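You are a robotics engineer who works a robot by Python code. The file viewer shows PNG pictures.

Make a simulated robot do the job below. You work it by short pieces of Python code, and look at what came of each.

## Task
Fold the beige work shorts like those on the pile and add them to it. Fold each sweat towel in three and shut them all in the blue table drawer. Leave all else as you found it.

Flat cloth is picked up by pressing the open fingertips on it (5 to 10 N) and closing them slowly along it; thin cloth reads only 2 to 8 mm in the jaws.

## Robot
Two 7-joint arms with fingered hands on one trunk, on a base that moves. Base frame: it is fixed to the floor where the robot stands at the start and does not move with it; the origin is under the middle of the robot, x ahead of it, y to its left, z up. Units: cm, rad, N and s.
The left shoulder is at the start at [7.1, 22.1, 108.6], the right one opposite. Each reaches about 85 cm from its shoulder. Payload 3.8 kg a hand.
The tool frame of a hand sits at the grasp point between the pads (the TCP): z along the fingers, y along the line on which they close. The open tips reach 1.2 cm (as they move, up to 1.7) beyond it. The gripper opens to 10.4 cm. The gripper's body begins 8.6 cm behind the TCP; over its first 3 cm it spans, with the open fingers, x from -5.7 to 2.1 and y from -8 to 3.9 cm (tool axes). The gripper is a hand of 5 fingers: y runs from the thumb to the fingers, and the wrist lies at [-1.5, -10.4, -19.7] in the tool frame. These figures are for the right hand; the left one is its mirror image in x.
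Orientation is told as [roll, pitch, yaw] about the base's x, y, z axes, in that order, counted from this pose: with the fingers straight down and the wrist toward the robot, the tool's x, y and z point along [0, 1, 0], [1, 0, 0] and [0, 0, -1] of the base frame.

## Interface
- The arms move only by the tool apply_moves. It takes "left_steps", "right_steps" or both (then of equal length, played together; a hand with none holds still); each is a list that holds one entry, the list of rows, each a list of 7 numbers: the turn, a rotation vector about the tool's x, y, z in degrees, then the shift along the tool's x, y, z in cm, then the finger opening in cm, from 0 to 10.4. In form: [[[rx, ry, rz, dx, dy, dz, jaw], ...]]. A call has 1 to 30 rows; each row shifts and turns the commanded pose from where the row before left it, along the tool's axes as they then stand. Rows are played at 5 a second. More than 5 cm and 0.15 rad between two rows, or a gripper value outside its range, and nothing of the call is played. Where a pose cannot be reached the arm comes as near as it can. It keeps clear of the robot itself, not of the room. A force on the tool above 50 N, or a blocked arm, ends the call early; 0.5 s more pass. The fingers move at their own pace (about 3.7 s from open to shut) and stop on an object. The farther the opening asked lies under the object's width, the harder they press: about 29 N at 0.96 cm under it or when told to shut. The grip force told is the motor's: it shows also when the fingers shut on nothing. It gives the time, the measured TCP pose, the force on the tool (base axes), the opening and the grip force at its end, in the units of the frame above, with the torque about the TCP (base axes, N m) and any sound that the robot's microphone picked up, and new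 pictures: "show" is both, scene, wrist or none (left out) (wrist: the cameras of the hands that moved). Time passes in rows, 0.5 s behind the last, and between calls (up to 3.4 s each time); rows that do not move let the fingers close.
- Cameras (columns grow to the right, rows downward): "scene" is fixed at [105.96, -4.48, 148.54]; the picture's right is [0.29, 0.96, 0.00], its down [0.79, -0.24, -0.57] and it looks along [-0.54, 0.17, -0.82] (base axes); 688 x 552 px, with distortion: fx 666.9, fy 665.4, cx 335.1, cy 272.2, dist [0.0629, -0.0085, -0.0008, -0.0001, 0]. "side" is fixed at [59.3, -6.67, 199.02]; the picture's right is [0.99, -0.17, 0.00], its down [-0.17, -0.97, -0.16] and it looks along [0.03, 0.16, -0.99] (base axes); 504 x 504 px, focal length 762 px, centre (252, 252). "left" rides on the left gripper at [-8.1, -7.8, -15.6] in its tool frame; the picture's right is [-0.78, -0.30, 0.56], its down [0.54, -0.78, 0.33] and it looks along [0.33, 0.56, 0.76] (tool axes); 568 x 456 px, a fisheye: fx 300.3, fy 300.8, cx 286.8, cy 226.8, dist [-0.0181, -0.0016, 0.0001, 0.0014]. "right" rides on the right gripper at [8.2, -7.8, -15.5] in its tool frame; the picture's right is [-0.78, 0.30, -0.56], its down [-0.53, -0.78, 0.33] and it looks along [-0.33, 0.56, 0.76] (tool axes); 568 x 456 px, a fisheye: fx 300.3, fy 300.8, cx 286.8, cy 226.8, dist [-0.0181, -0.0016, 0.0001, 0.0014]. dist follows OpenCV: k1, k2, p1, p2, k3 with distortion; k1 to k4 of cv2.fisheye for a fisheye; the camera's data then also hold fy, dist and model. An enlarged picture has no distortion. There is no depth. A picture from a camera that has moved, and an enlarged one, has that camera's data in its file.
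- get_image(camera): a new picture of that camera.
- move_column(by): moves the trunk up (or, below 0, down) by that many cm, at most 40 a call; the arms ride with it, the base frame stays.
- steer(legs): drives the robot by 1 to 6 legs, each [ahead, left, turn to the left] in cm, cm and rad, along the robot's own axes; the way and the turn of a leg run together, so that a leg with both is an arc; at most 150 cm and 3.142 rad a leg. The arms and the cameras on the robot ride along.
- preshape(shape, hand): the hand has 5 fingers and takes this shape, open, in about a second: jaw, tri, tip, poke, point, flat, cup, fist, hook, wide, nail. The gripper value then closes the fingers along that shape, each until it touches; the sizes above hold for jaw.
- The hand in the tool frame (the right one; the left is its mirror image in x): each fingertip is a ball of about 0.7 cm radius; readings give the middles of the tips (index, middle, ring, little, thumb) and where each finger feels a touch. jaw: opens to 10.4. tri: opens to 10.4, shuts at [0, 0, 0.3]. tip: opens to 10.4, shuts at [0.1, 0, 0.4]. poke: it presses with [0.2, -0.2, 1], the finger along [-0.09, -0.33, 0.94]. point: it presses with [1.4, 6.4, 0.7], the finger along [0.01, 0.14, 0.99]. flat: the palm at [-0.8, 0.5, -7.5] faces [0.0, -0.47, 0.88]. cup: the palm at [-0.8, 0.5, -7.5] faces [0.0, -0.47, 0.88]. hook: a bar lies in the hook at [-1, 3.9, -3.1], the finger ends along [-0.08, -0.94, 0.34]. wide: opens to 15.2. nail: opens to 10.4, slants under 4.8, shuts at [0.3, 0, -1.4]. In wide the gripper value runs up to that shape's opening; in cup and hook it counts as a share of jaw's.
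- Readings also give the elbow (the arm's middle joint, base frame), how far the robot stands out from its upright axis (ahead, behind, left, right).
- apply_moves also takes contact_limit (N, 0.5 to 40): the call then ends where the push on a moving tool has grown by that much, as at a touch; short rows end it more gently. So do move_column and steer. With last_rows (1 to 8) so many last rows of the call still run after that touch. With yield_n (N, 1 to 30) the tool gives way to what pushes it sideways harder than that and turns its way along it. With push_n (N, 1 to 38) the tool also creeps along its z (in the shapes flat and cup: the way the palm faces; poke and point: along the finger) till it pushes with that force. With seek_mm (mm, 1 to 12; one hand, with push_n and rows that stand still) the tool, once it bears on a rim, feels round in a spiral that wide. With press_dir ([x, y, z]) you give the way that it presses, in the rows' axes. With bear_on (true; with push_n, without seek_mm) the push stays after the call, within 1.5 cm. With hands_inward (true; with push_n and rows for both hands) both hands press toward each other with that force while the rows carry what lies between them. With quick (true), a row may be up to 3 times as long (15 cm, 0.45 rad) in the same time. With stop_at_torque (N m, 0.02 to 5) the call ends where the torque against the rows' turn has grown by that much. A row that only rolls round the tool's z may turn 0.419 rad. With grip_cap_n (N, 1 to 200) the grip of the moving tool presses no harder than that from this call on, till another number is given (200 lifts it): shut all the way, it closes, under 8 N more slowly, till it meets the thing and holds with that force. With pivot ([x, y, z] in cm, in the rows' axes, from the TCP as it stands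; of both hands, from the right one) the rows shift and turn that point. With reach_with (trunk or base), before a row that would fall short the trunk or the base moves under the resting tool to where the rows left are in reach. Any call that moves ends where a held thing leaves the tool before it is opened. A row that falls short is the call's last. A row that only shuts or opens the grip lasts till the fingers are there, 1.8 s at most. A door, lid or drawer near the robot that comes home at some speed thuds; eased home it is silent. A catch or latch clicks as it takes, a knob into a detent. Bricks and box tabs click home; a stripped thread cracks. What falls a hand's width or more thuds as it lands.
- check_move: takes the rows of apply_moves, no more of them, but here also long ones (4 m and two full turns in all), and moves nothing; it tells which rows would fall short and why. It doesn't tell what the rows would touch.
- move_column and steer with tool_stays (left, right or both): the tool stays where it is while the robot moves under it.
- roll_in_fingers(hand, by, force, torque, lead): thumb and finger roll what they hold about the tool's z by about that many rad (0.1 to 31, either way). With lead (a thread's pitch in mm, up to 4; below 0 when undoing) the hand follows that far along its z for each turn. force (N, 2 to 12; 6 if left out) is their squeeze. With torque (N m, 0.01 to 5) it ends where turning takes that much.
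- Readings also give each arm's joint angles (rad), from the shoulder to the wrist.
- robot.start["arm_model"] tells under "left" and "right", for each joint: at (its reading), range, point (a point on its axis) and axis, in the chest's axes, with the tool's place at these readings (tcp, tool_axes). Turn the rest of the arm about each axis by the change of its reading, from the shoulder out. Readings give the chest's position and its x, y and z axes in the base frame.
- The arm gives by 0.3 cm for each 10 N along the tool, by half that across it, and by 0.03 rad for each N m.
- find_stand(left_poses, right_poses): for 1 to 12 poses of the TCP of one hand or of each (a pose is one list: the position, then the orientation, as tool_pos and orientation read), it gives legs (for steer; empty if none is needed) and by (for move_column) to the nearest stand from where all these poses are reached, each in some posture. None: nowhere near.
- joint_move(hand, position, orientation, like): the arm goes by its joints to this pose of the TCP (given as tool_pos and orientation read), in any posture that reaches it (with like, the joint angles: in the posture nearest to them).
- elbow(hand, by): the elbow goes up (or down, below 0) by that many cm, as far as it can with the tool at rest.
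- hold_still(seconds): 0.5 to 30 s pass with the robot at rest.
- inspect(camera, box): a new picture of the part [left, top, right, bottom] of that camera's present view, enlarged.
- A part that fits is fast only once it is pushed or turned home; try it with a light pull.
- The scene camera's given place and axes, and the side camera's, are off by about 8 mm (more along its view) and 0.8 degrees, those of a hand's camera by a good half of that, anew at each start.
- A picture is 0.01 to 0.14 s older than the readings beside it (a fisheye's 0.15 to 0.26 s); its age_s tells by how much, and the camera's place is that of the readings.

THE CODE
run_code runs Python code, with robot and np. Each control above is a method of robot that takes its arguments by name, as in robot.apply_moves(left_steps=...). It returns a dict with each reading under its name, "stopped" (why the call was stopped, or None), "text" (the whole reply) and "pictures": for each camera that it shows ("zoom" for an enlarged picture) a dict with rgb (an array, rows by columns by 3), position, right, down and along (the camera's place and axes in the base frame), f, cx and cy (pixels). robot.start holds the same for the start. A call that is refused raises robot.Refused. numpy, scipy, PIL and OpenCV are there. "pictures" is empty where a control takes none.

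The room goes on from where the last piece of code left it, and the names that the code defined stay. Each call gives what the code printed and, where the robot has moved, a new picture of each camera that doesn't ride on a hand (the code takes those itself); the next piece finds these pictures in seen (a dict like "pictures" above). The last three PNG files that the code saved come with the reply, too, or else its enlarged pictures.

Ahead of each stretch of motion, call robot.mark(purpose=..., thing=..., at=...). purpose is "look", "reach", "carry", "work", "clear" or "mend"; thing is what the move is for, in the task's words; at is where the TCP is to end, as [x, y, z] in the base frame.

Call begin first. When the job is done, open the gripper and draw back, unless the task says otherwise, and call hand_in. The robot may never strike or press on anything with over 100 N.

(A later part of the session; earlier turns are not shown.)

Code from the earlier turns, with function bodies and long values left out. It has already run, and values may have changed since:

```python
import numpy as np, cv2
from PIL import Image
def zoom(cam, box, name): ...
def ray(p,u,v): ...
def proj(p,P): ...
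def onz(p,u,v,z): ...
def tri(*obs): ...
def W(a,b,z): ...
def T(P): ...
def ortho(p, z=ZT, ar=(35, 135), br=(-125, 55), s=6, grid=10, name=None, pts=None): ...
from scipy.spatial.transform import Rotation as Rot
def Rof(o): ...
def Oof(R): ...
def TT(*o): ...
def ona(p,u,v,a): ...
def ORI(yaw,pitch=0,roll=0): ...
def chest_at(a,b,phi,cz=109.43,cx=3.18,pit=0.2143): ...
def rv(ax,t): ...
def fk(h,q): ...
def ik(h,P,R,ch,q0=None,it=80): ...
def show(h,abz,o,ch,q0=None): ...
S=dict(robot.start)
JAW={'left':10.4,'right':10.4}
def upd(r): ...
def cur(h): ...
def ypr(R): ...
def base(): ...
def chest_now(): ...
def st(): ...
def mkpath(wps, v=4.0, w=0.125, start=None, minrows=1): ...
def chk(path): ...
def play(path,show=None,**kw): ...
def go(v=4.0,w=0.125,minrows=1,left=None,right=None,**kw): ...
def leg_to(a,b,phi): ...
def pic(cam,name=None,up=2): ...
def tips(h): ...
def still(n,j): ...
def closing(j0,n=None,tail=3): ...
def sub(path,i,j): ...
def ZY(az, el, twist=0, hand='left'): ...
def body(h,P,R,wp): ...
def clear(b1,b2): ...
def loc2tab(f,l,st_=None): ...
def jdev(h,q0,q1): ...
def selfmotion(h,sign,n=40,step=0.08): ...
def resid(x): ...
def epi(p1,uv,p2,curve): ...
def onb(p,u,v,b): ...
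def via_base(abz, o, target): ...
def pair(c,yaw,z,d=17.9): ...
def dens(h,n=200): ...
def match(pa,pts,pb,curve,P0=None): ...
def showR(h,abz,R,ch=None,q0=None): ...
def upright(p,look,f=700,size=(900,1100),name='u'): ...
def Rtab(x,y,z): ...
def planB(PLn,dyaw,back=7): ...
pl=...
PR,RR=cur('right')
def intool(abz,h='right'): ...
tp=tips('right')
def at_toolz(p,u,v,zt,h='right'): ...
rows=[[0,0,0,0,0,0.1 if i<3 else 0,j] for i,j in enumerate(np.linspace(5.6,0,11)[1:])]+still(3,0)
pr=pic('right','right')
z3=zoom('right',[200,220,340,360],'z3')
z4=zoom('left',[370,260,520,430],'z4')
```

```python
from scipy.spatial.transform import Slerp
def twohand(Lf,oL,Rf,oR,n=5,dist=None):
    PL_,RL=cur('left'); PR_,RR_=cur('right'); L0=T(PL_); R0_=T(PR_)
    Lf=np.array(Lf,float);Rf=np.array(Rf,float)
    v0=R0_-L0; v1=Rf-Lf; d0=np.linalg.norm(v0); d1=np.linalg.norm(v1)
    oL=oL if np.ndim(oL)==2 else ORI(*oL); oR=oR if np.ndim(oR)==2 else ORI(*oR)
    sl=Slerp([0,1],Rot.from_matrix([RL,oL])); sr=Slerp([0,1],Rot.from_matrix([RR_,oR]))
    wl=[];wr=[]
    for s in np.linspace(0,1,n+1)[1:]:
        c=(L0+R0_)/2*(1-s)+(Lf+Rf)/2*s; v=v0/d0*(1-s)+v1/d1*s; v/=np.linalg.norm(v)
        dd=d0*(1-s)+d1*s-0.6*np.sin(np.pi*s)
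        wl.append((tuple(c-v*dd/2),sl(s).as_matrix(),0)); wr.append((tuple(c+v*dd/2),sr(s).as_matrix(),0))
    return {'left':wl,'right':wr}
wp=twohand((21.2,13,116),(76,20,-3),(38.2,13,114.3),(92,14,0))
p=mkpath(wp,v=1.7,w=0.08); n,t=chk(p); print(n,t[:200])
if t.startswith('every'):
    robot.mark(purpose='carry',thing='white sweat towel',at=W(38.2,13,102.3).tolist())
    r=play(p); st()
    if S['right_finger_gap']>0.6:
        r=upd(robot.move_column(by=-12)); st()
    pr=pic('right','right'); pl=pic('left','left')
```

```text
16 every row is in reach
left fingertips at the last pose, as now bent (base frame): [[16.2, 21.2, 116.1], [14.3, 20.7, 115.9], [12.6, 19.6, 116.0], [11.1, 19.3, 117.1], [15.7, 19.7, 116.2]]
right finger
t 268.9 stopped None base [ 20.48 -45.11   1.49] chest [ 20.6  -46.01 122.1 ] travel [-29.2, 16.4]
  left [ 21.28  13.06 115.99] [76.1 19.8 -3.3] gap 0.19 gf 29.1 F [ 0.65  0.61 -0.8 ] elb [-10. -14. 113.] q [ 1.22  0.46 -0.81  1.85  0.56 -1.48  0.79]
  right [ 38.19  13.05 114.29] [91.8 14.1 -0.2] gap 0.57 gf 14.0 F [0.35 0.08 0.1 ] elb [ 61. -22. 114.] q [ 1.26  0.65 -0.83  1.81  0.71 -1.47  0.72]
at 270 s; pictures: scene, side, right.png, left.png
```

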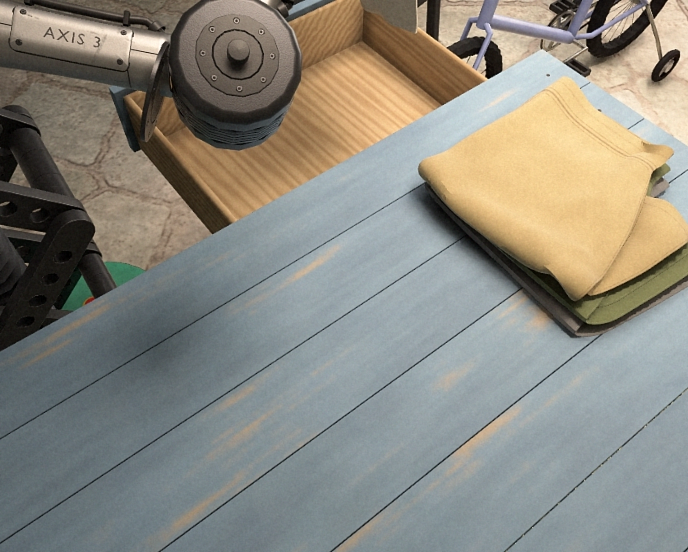

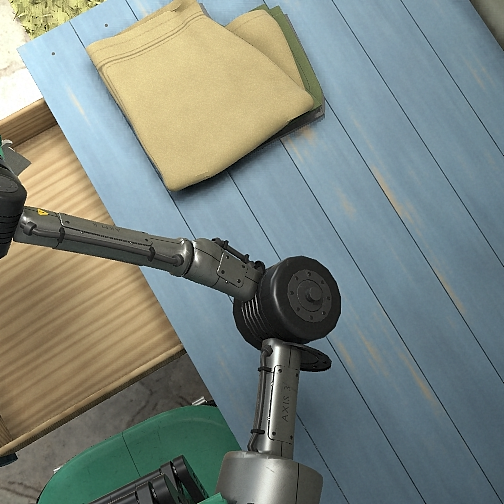

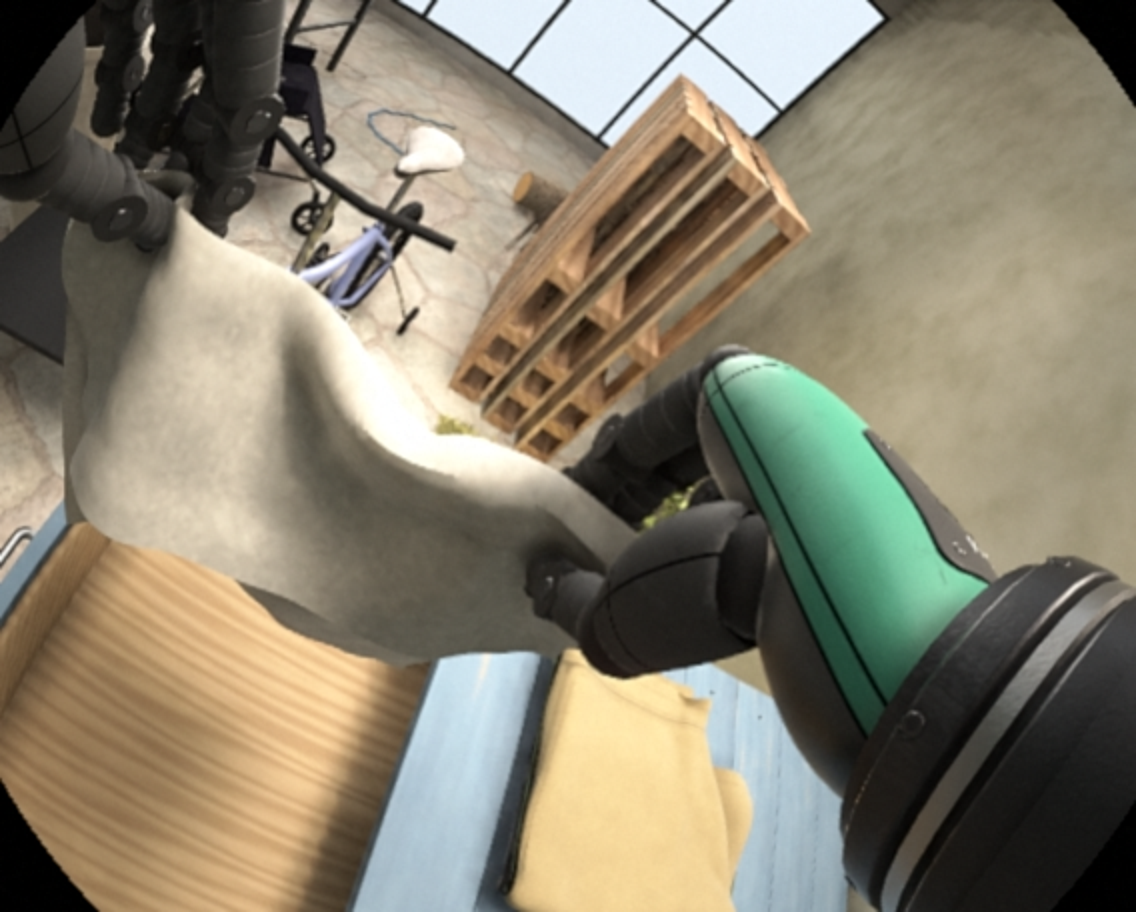

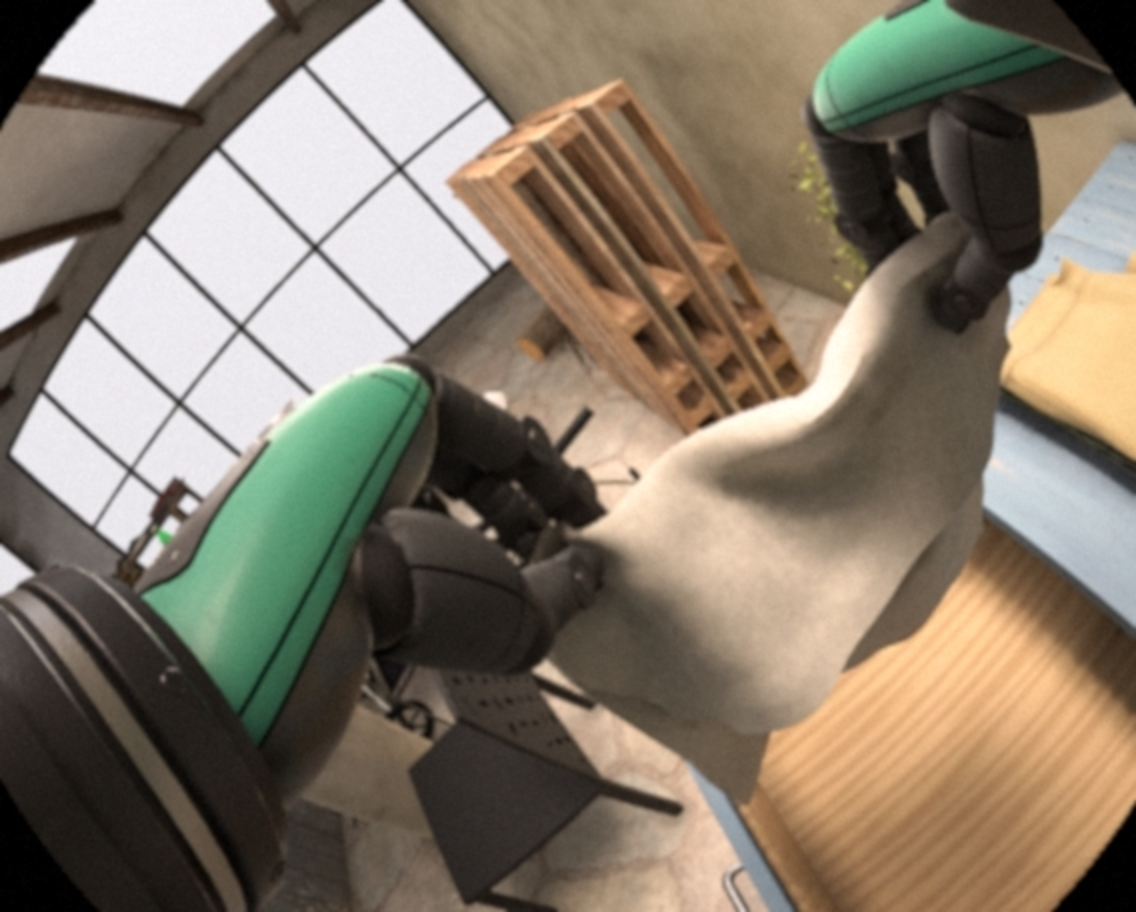

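```python
r=upd(robot.move_column(by=-12)); 
L_=T(cur('left')[0]); R_=T(cur('right')[0]); print(L_,R_)
p=mkpath({'left':[((20.6,14,95),(77,18,-3),0)],'right':[((38.7,14,93.5),(91,11,0),0)]},v=1.6)
n,t=chk(p); print(n,t[:50])
if t.startswith('every'):
    r=play(p); st()
pr=pic('right','right'); pl=pic('left','left'); zs=zoom('scene',[220,0,480,200],'zs')
```

```text
[ 21.23  12.87 104.29] [ 38.17  12.89 102.52]
6 every row is in reach
left fingertips at the last 
t 275.1 stopped None base [ 20.48 -45.11   1.49] chest [ 20.89 -42.04 109.6 ] travel [-17.2, 28.4]
  left [20.69 14.11 94.74] [77.1 18.1 -3.3] gap 0.19 gf 29.1 F [ 0.4   0.49 -0.6 ] elb [ -8. -15.  90.] q [ 0.97  0.35 -0.63  2.    0.28 -1.52  0.65]
  right [38.76 14.15 93.35] [90.8 11.1 -0.2] gap 0.57 gf 14.5 F [0.44 0.9  0.  ] elb [ 58. -21.  93.] q [ 1.02  0.54 -0.58  1.94  0.47 -1.54  0.61]
at 276 s; pictures: scene, side, right.png, left.png, zs.png
```

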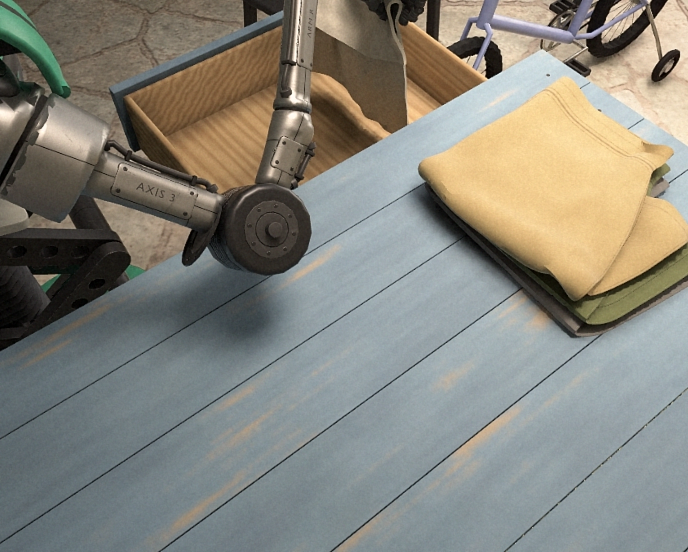

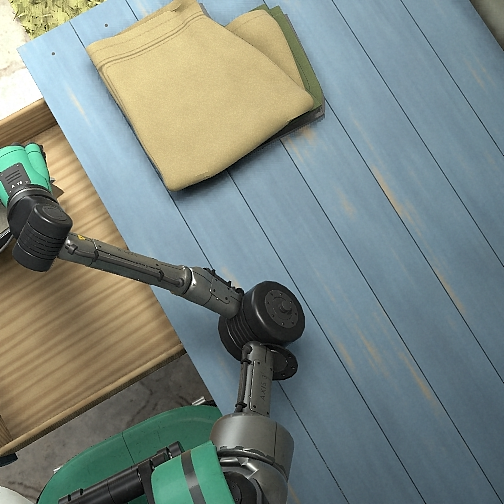

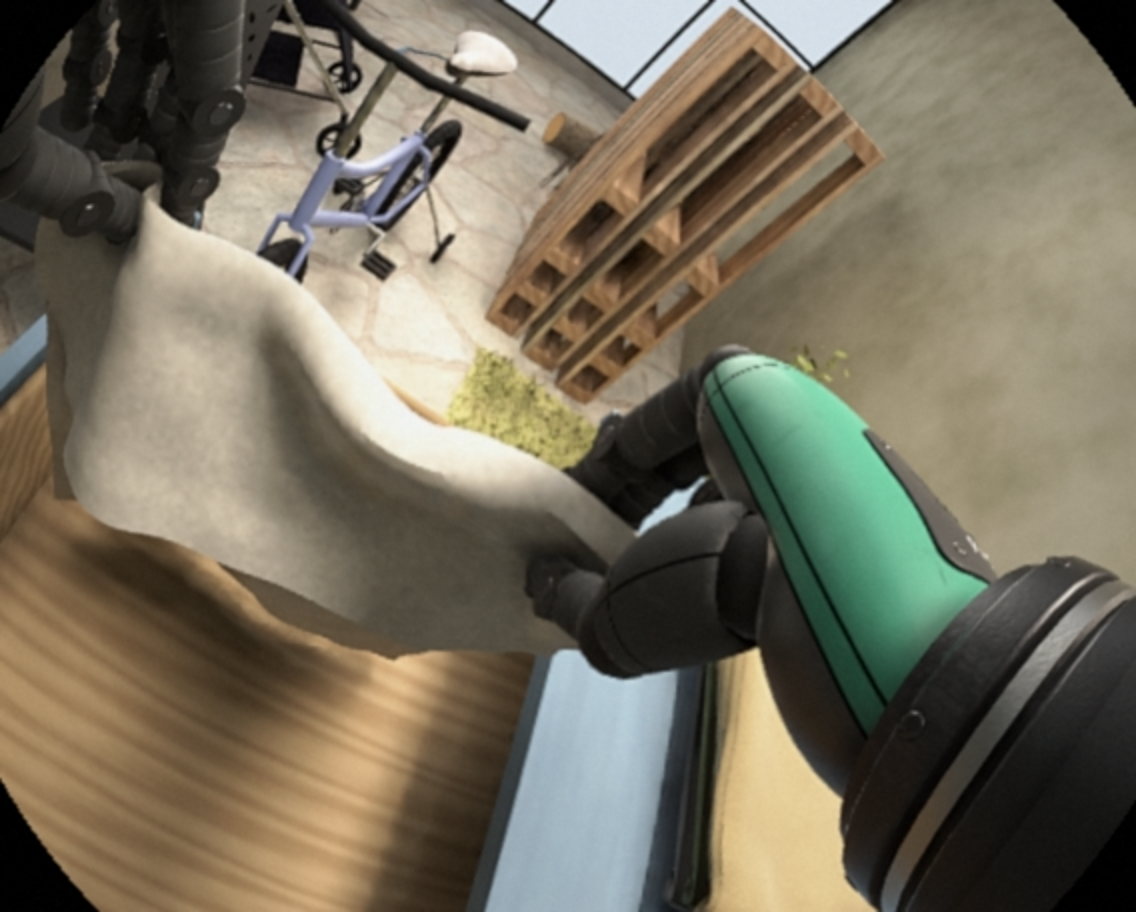

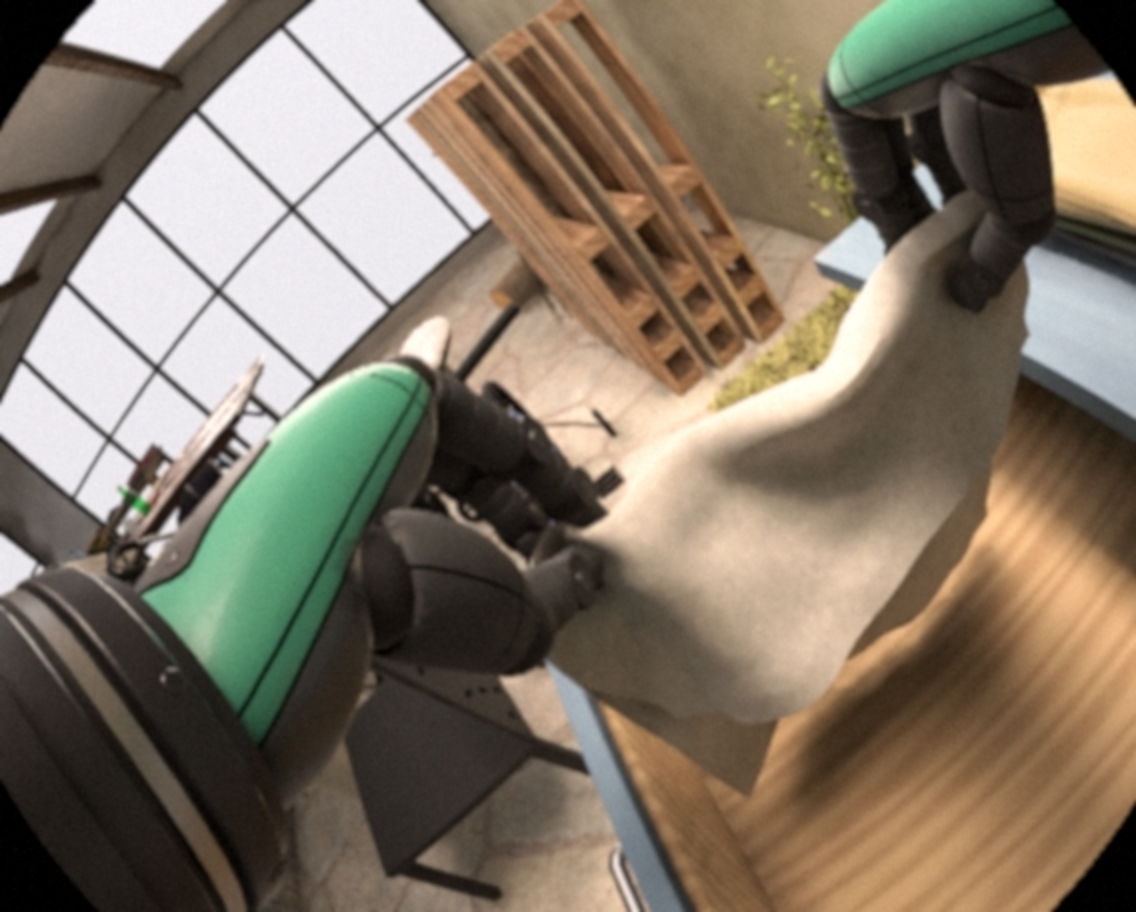

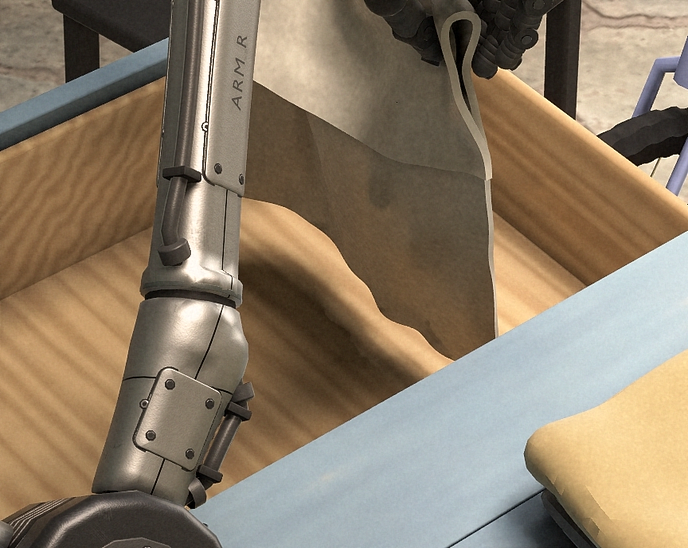

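```python
ps=seen['side']
print('longL',TT((pr,55/2,497/2),(pl,751/2,795/2)))
print('shortR',TT((zs,492,178),(pl,1028/2,335/2)), TT((zs,492,178),(ps,63,190)))
print('apexR',ona(zs,462,12,42.5))
print('bottom hem'); match(zs,np.array([(245,199),(290,210),(330,240),(365,285),(390,320),(420,335),(450,360)]),pl,np.array([(751,795),(775,722),(850,660),(885,632),(915,618),(945,580),(970,545),(987,510),(990,470)])/2,T(cur('right')[0]))
print('short hem'); match(zs,np.array([(255,82),(300,110),(350,137),(400,163),(450,174)]),pl,np.array([(690,715),(740,722),(790,715),(825,690),(850,655),(890,595),(940,530),(975,480),(1005,425),(1028,335)])/2,T(cur('right')[0]))
```

```text
longL (array([15.11, 14.37, 66.22]), [0.3, 0.3])
shortR (array([41.93, 14.39, 86.81]), [0.17, 0.17]) (array([43.19, 11.98, 88.65]), [0.96, 0.96])
apexR [42.5  10.81 98.6 ]
bottom hem
[490 398] [([766.0, 751.0], [18.5, 14.8, 70.4], 30.7)]
[580 420] [([799.0, 702.0], [22.1, 15.8, 71.2], 27.7)]
[660 480] [([857.0, 655.0], [26.7, 15.6, 72.0], 24.6), ([902.0, 624.0], [29.6, 13.6, 75.1], 20.5), ([910.0, 620.0], [30.0, 13.3, 75.5], 19.9)]
[730 570] [([885.0, 632.0], [29.2, 16.6, 69.4], 25.9), ([917.0, 616.0], [31.2, 15.0, 71.7], 23.0)]
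[780 640] [([885.0, 632.0], [29.7, 18.3, 65.7], 29.4), ([923.0, 608.0], [32.3, 16.2, 68.9], 25.4)]
[840 670] [([948.0, 576.0], [35.0, 16.4, 69.4], 24.4)]
[900 720] [([964.0, 553.0], [37.2, 17.2, 68.5], 25.1)]
short hem
[510 164] [([690.0, 715.0], [17.2, 16.6, 77.9], 26.6), ([863.0, 636.0], [26.6, 10.0, 86.2], 14.7)]
[600 220] [([903.0, 578.0], [29.4, 11.1, 85.4], 12.6)]
[700 274] [([958.0, 504.0], [33.3, 11.7, 85.6], 9.8)]
[800 326] [([997.0, 439.0], [36.8, 12.4, 85.7], 8.1)]
[900 348] [([1018.0, 376.0], [39.8, 13.4, 86.3], 7.1)]
at 276 s; pictures: none, as the robot has not moved
```

```python
x0=15.5
prof=[(x0-1.0,91.3,0),(x0+2,89.0,0),(x0+7,84,0),(x0+12.3,78.4,0),(x0+11.3,75.7,0.5),(x0+9,73.7,1.2),(x0+5,71,1.9),(x0+1,68.5,2.3)]
wl=[((20.6,x,z),(77,18,-3),0) for x,z,e in prof]
wr=[((38.7,x+e,z-1.7+0.45*e),(91,10,0),0) for x,z,e in prof]
def simarm(h,wps,q0=None,verbose=True):
    q=np.array(S[h+'_joint angles'] if q0 is None else q0); ch=chest_now()
    for abz,o,j in wps:
        q,err,wp=ik(h,W(*abz),o if np.ndim(o)==2 else ORI(*o),ch,q)
        if verbose: print(h,np.round(abz,1),'err %.2f'%err,q.round(2),'elbow',T(wp[3]).round(1),'wrist',T(wp[5]).round(1))
simarm('right',wr); simarm('left',wl)
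```

```text
right [38.7 14.5 89.6] err 0.00 [ 0.95  0.55 -0.61  1.91  0.45 -1.47  0.61] elbow [ 58.4 -21.8  91.4] wrist [ 40.4   0.8 107.2]
right [38.7 17.5 87.3] err 0.00 [ 0.97  0.5  -0.64  1.77  0.42 -1.37  0.58] elbow [ 57.3 -21.   91.3] wrist [ 40.4   3.8 104.9]
right [38.7 22.5 82.3] err 0.02 [ 1.01  0.41 -0.68  1.49  0.38 -1.18  0.53] elbow [ 54.8 -19.5  91.2] wrist [40.4  8.8 99.9]
right [38.7 27.8 76.7] err 0.00 [ 1.09  0.27 -0.72  1.1   0.37 -0.95  0.46] elbow [ 51.  -17.   92.2] wrist [40.4 14.1 94.3]
right [38.7 27.3 74.2] err 0.00 [ 1.05  0.27 -0.73  1.08  0.35 -0.9   0.47] elbow [ 50.9 -17.6  91.4] wrist [40.4 13.6 91.8]
right [38.7 25.7 72.5] err 0.00 [ 0.99  0.3  -0.74  1.15  0.32 -0.89  0.51] elbow [ 51.7 -18.9  90.1] wrist [40.4 12.  90.2]
right [38.7 22.4 70.2] err 0.01 [ 0.88  0.36 -0.74  1.3   0.27 -0.9   0.57] elbow [ 53.3 -21.6  88.2] wrist [40.4  8.7 87.8]
right [38.7 18.8 67.8] err 0.00 [ 0.76  0.42 -0.74  1.43  0.21 -0.9   0.64] elbow [ 54.7 -24.5  86.6] wrist [40.4  5.1 85.4]
left [20.6 14.5 91.3] err 0.00 [ 0.9   0.37 -0.65  1.98  0.25 -1.44  0.66] elbow [ -8.2 -16.2  88.8] wrist [ 14.5  -0.5 106.7]
left [20.6 17.5 89. ] err 0.00 [ 0.91  0.36 -0.66  1.85  0.24 -1.33  0.64] elbow [ -7.8 -16.   88.8] wrist [ 14.5   2.5 104.4]
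left [20.6 22.5 84. ] err 0.02 [ 0.93  0.31 -0.68  1.6   0.23 -1.12  0.6 ] elbow [ -6.5 -15.6  88.9] wrist [14.5  7.5 99.4]
left [20.6 27.8 78.4] err 0.00 [ 0.99  0.23 -0.71  1.26  0.23 -0.88  0.54] elbow [ -3.8 -14.2  89.8] wrist [14.5 12.8 93.8]
left [20.6 26.8 75.7] err 0.00 [ 0.94  0.23 -0.72  1.26  0.19 -0.84  0.57] elbow [ -4.1 -15.3  88.7] wrist [14.5 11.8 91.1]
left [20.6 24.5 73.7] err 0.00 [ 0.86  0.26 -0.72  1.34  0.14 -0.84  0.62] elbow [ -5.  -17.   87.2] wrist [14.5  9.5 89.1]
left [20.6 20.5 71. ] err 0.01 [ 0.73  0.3  -0.73  1.47  0.05 -0.84  0.69] elbow [ -6.4 -19.9  85.2] wrist [14.5  5.5 86.4]
left [20.6 16.5 68.5] err 0.01 [ 0.61  0.34 -0.74  1.58 -0.05 -0.84  0.75] elbow [ -7.5 -23.   83.6] wrist [14.5  1.5 83.9]
at 276 s; pictures: none, as the robot has not moved
```

```python
robot.mark(purpose='work',thing='white sweat towel',at=W(38.7,27.8,76.7).tolist())
r=upd(robot.elbow(hand='right',by=9)); print(T(S['right_elbow']))
p=mkpath({'left':wl[:4],'right':wr[:4]},v=1.3); n,t=chk(p); print(n,t[:40])
if t.startswith('every'):
    r=play(p); st()
pr=pic('right','right'); pl=pic('left','left'); zs=zoom('scene',[260,10,480,180],'zs')
```

```text
[ 64.32 -20.69 101.99]
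18 every row is in reach
left fingertips at
t 281.7 stopped None base [ 20.48 -45.11   1.49] chest [ 20.89 -42.03 109.61] travel [-17.2, 28.4]
  left [20.51 27.74 78.3 ] [77.3 17.6 -3.1] gap 0.19 gf 28.7 F [ 0.1   0.28 -0.2 ] elb [ -4. -14.  90.] q [ 0.99  0.23 -0.71  1.26  0.23 -0.89  0.55]
  right [38.68 27.9  76.65] [91.3  9.8 -0.1] gap 0.57 gf 14.2 F [0.14 0.38 0.  ] elb [ 54. -15.  97.] q [ 1.31  0.41 -1.18  1.09  0.62 -0.84  0.7 ]
at 282 s; pictures: scene, side, right.png, left.png, zs.png
```

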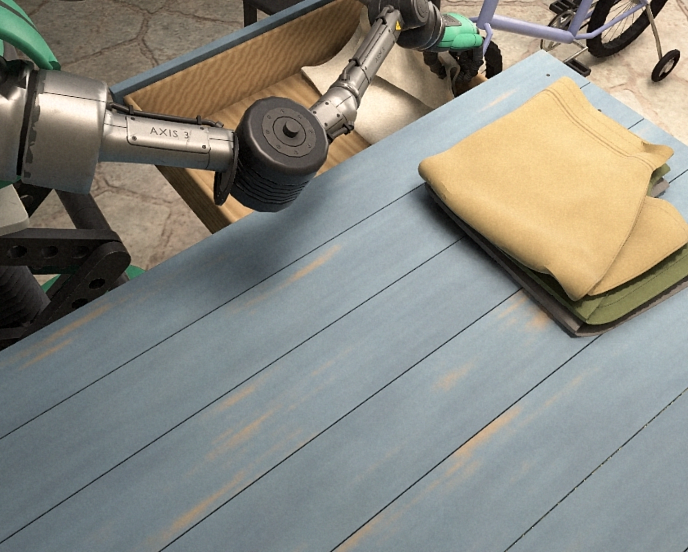

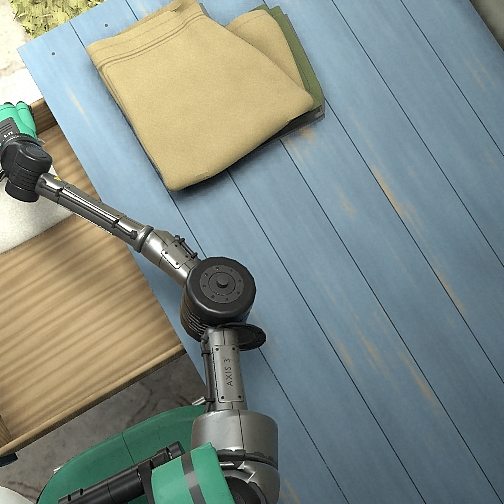

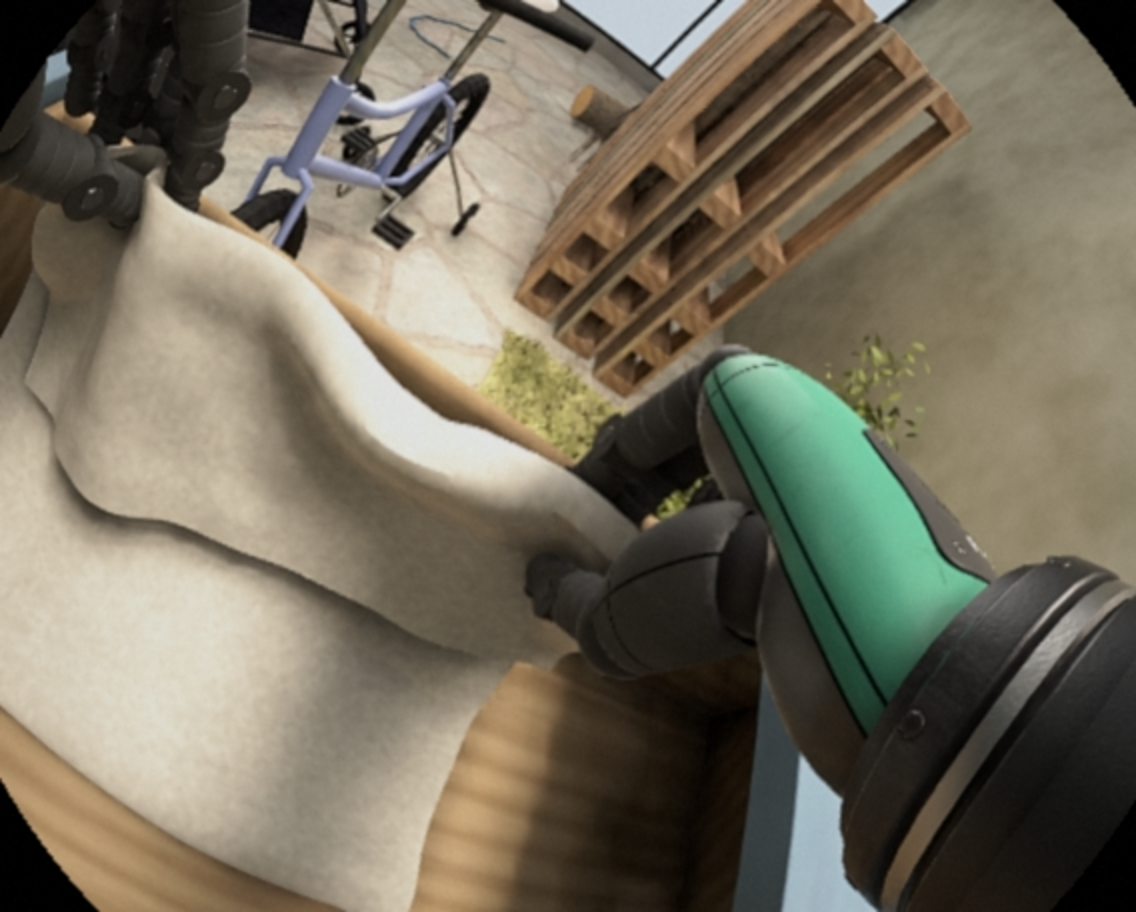

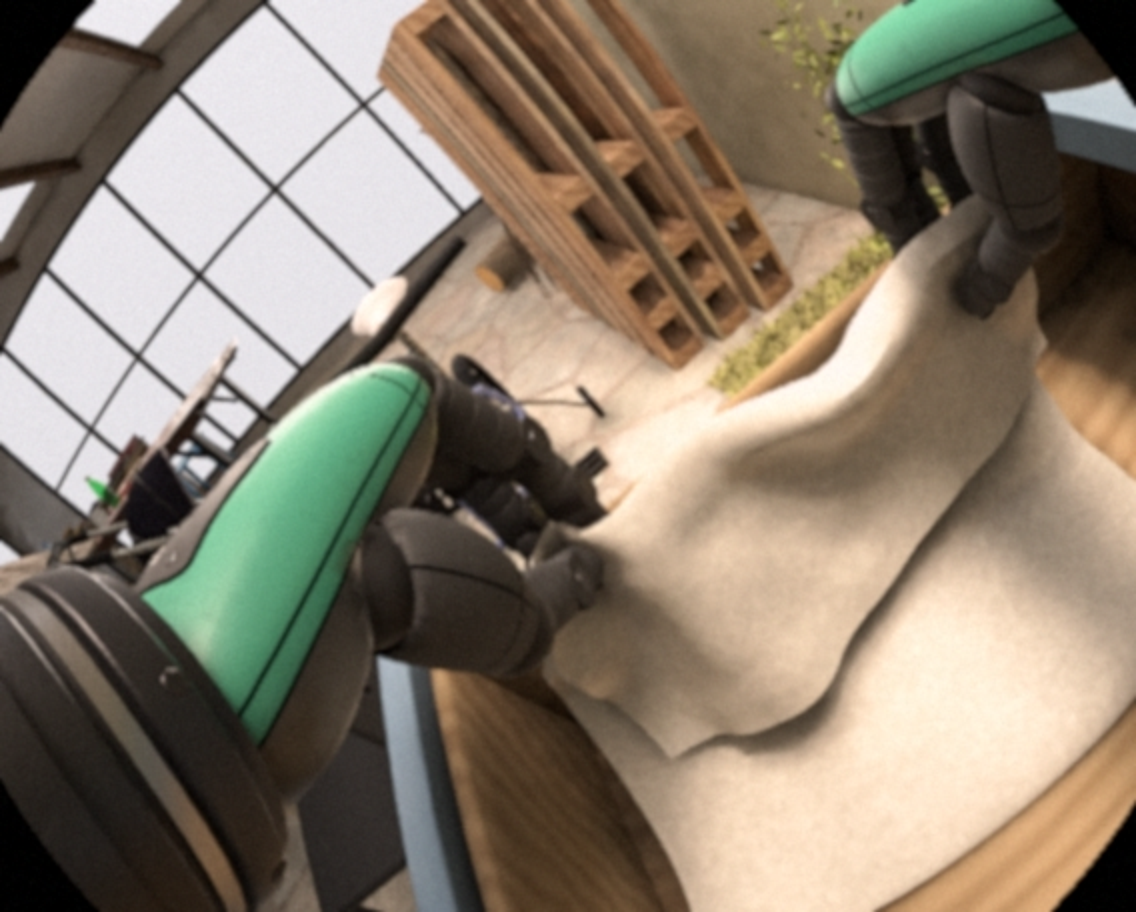

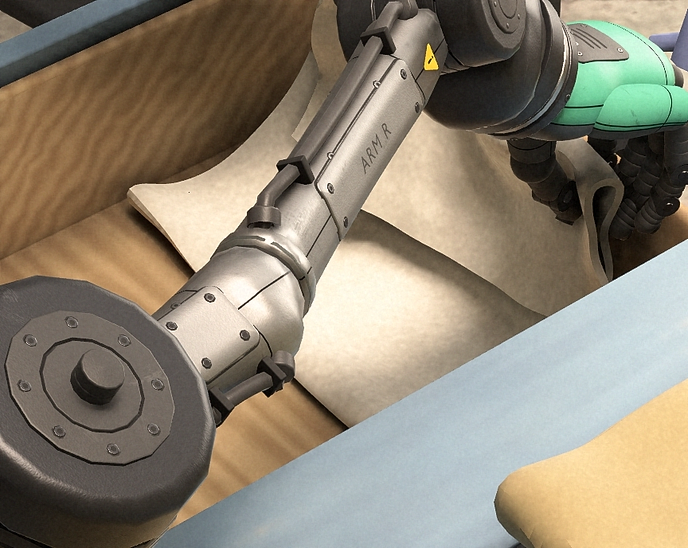

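```python
ps=seen['side']; sc=seen['scene']
Image.fromarray(np.hstack([ortho(x,65.1,(8,50),(5,35),s=12,grid=5) for x in (pr,pl,ps,zs)])).save('o.png')
print('short L',TT((pr,25/2,380/2),(pl,673/2,757/2)),TT((zs,293,137),(pl,673/2,757/2)))
match(zs,np.array([(365,210),(420,245),(480,282),(540,313)]),pl,np.array([(720,738),(770,728),(820,700),(850,640),(900,570),(960,495),(1010,430),(1030,375)])/2,T(cur('right')[0]))
```

```text
short L (array([16.3 , 26.39, 65.87]), [0.23, 0.23]) (array([17.77, 24.47, 69.77]), [0.16, 0.16])
[730 420] [([848.0, 645.0], [25.8, 23.6, 70.1], 15.1)]
[840 490] [([898.0, 573.0], [29.1, 24.9, 69.2], 12.5)]
[960 564] [([963.0, 491.0], [33.6, 25.5, 69.2], 9.3)]
[1080  626] [([1018.0, 408.0], [38.0, 25.9, 69.9], 7.1)]
at 282 s; pictures: o.png
```

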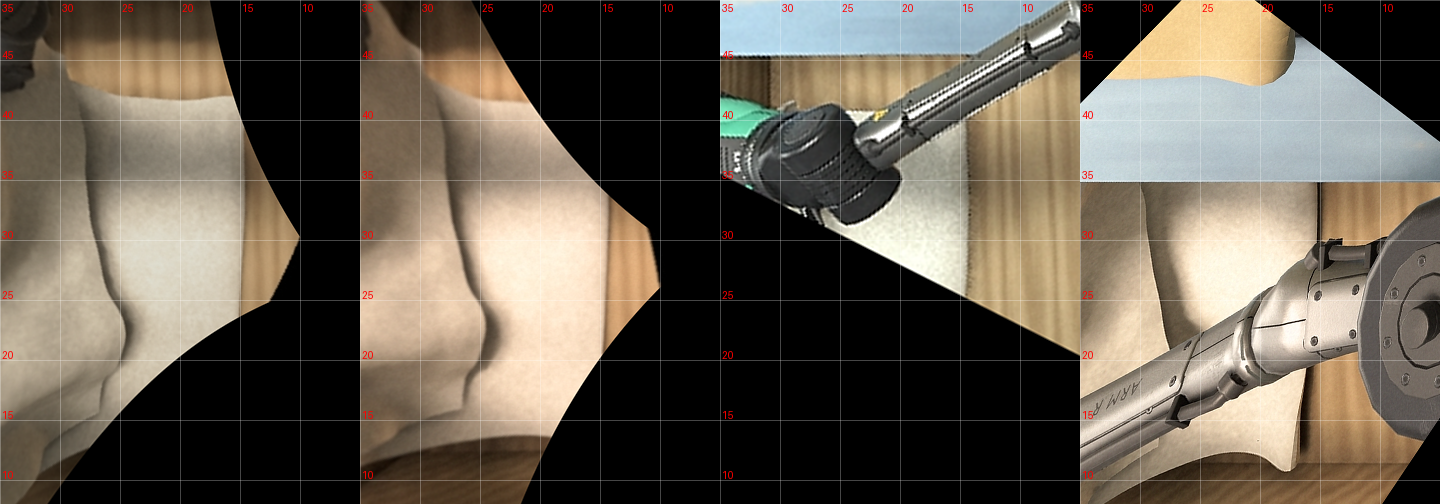

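```python
prof2=[(27.8,75.6,0),(27.2,74.3,0.2),(24.5,73.5,0.8),(21.5,72.6,1.5)]
wl=[((20.6,x,z),(77,18,-3),0) for x,z,e in prof2]
wr=[((38.7,x+e,z-1.7+0.3*e),(91,10,0),0) for x,z,e in prof2]
p=mkpath({'left':wl,'right':wr},v=0.9); n,t=chk(p); print(n,t[:40])
robot.mark(purpose='work',thing='white sweat towel',at=W(38.7,17.5,68).tolist())
if t.startswith('every'):
    r=play(p,contact_limit=6); st()
pr=pic('right','right'); pl=pic('left','left'); zs=zoom('scene',[260,10,480,180],'zs'); ps=pic('side')
```

```text
12 every row is in reach
left fingertips at
STOPPED stopped in row 3 (right hand): the force on the tool changed by as much as was asked; the commanded pose now lies on the row's line, as far along as the tool got
t 283.3 stopped stopped in row 3 (right hand): the force on the tool changed by as much as was asked; the commanded pose now lies on the row's line, as far along as the tool got base [ 20.48 -45.11   1.49] chest [ 20.88 -42.07 109.6 ] travel [-17.2, 28.4]
  left [20.57 27.79 76.5 ] [76.9 18.2 -2.9] gap 0.19 gf 29.7 F [ 0.65  0.61 -0.4 ] elb [ -4. -15.  89.] q [ 0.97  0.22 -0.71  1.22  0.21 -0.83  0.55]
  right [38.62 27.71 74.93] [90.7 10.2  0.3] gap 0.54 gf 13.8 F [ 0.33 -2.57  0.1 ] elb [ 54. -16.  96.] q [ 1.28  0.4  -1.18  1.07  0.58 -0.8   0.73]
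at 283 s; pictures: scene, side, right.png, left.png, zs.png
```

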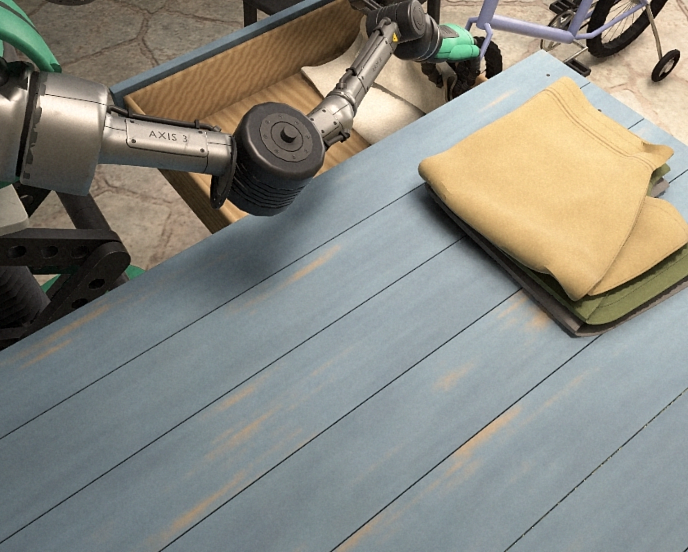

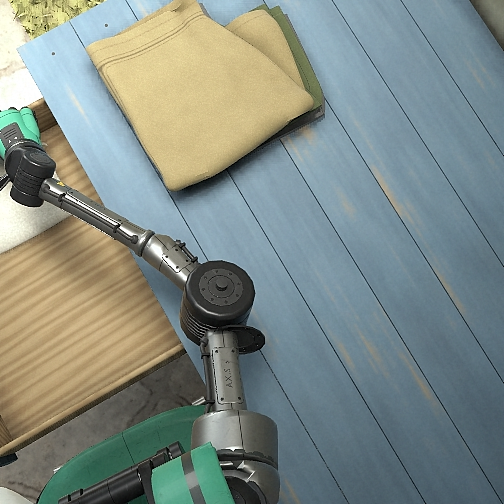

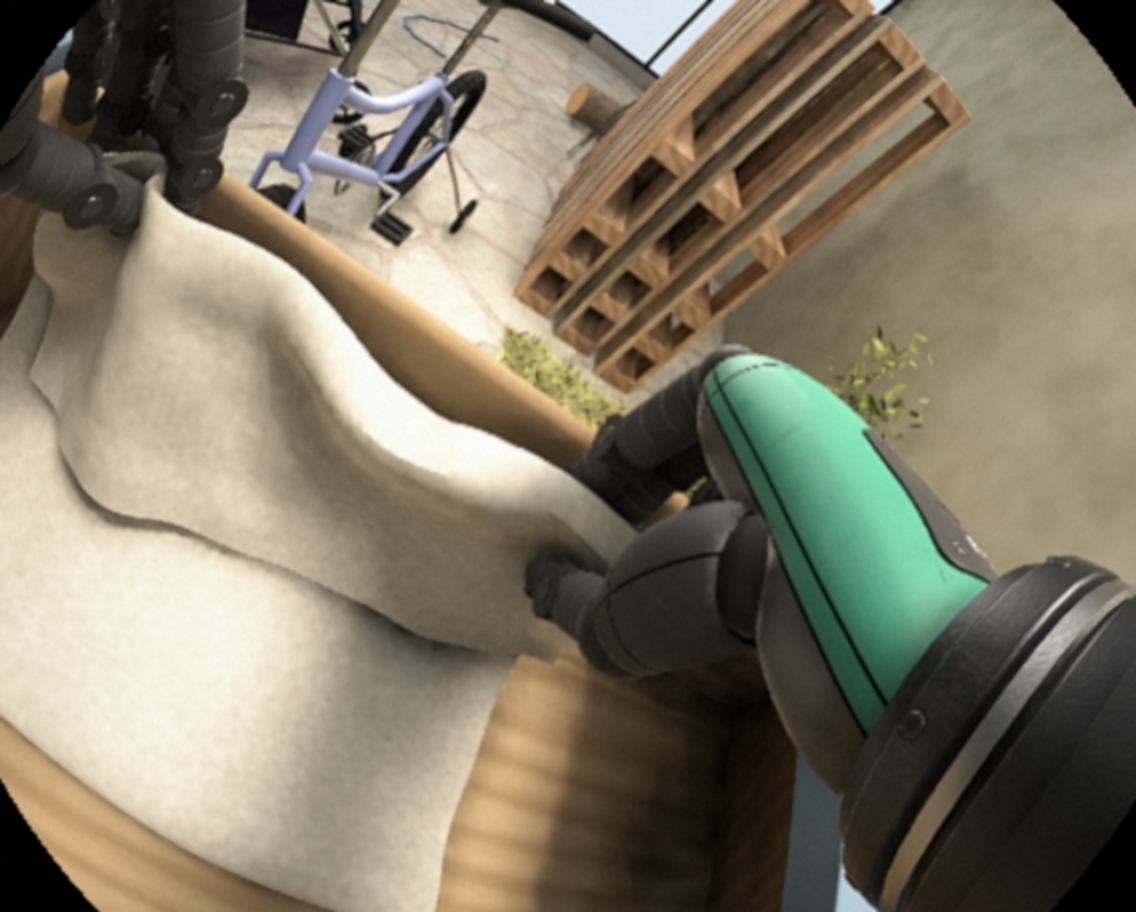

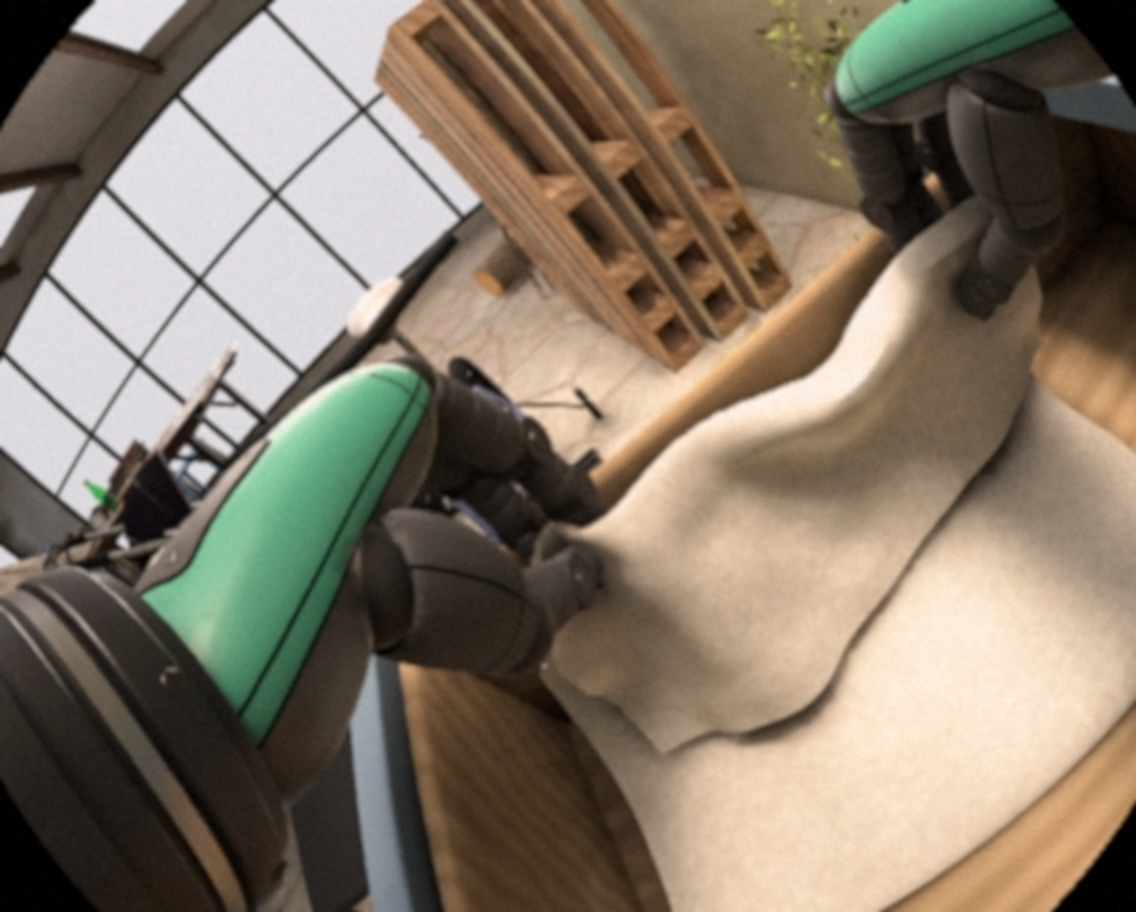

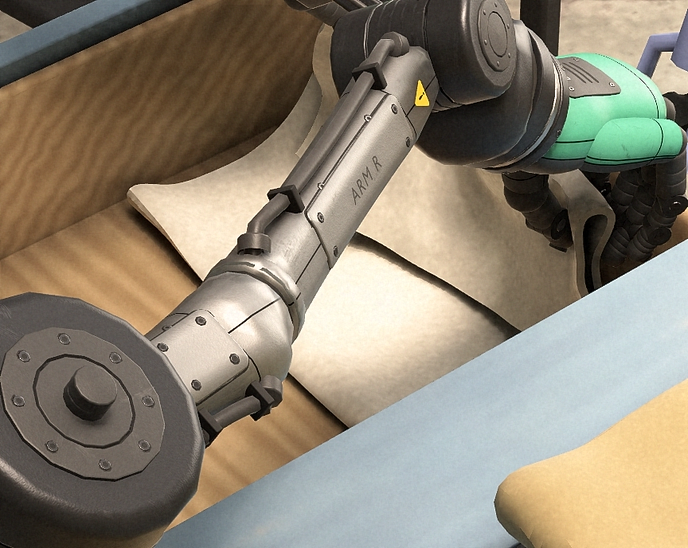

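```python
prof2=[(26.6,75.6,0.0),(24.5,74.3,0.6),(21.3,73.0,1.4)]
wl=[((20.6,x,z),(77,18,-3),0) for x,z,e in prof2]
wr=[((38.7,x+e,z-1.7+0.2*e),(91,10,0),0) for x,z,e in prof2]
p=mkpath({'left':wl,'right':wr},v=0.9)
r=play(p); st()
pr=pic('right','right'); pl=pic('left','left'); zs=zoom('scene',[260,10,480,180],'zs'); ps=pic('side')
```

```text
t 285.6 stopped None base [ 20.48 -45.11   1.49] chest [ 20.89 -42.04 109.61] travel [-17.2, 28.4]
  left [20.65 21.34 73.09] [77.  17.8 -3. ] gap 0.19 gf 29.2 F [0.4  0.49 0.  ] elb [ -6. -19.  86.] q [ 0.76  0.29 -0.71  1.48  0.09 -0.89  0.65]
  right [38.78 22.87 71.65] [91.2  9.9 -0.1] gap 0.57 gf 14.2 F [0.58 0.42 0.  ] elb [ 57. -19.  94.] q [ 1.15  0.53 -1.18  1.31  0.46 -0.84  0.85]
at 286 s; pictures: scene, side, right.png, left.png, zs.png
```

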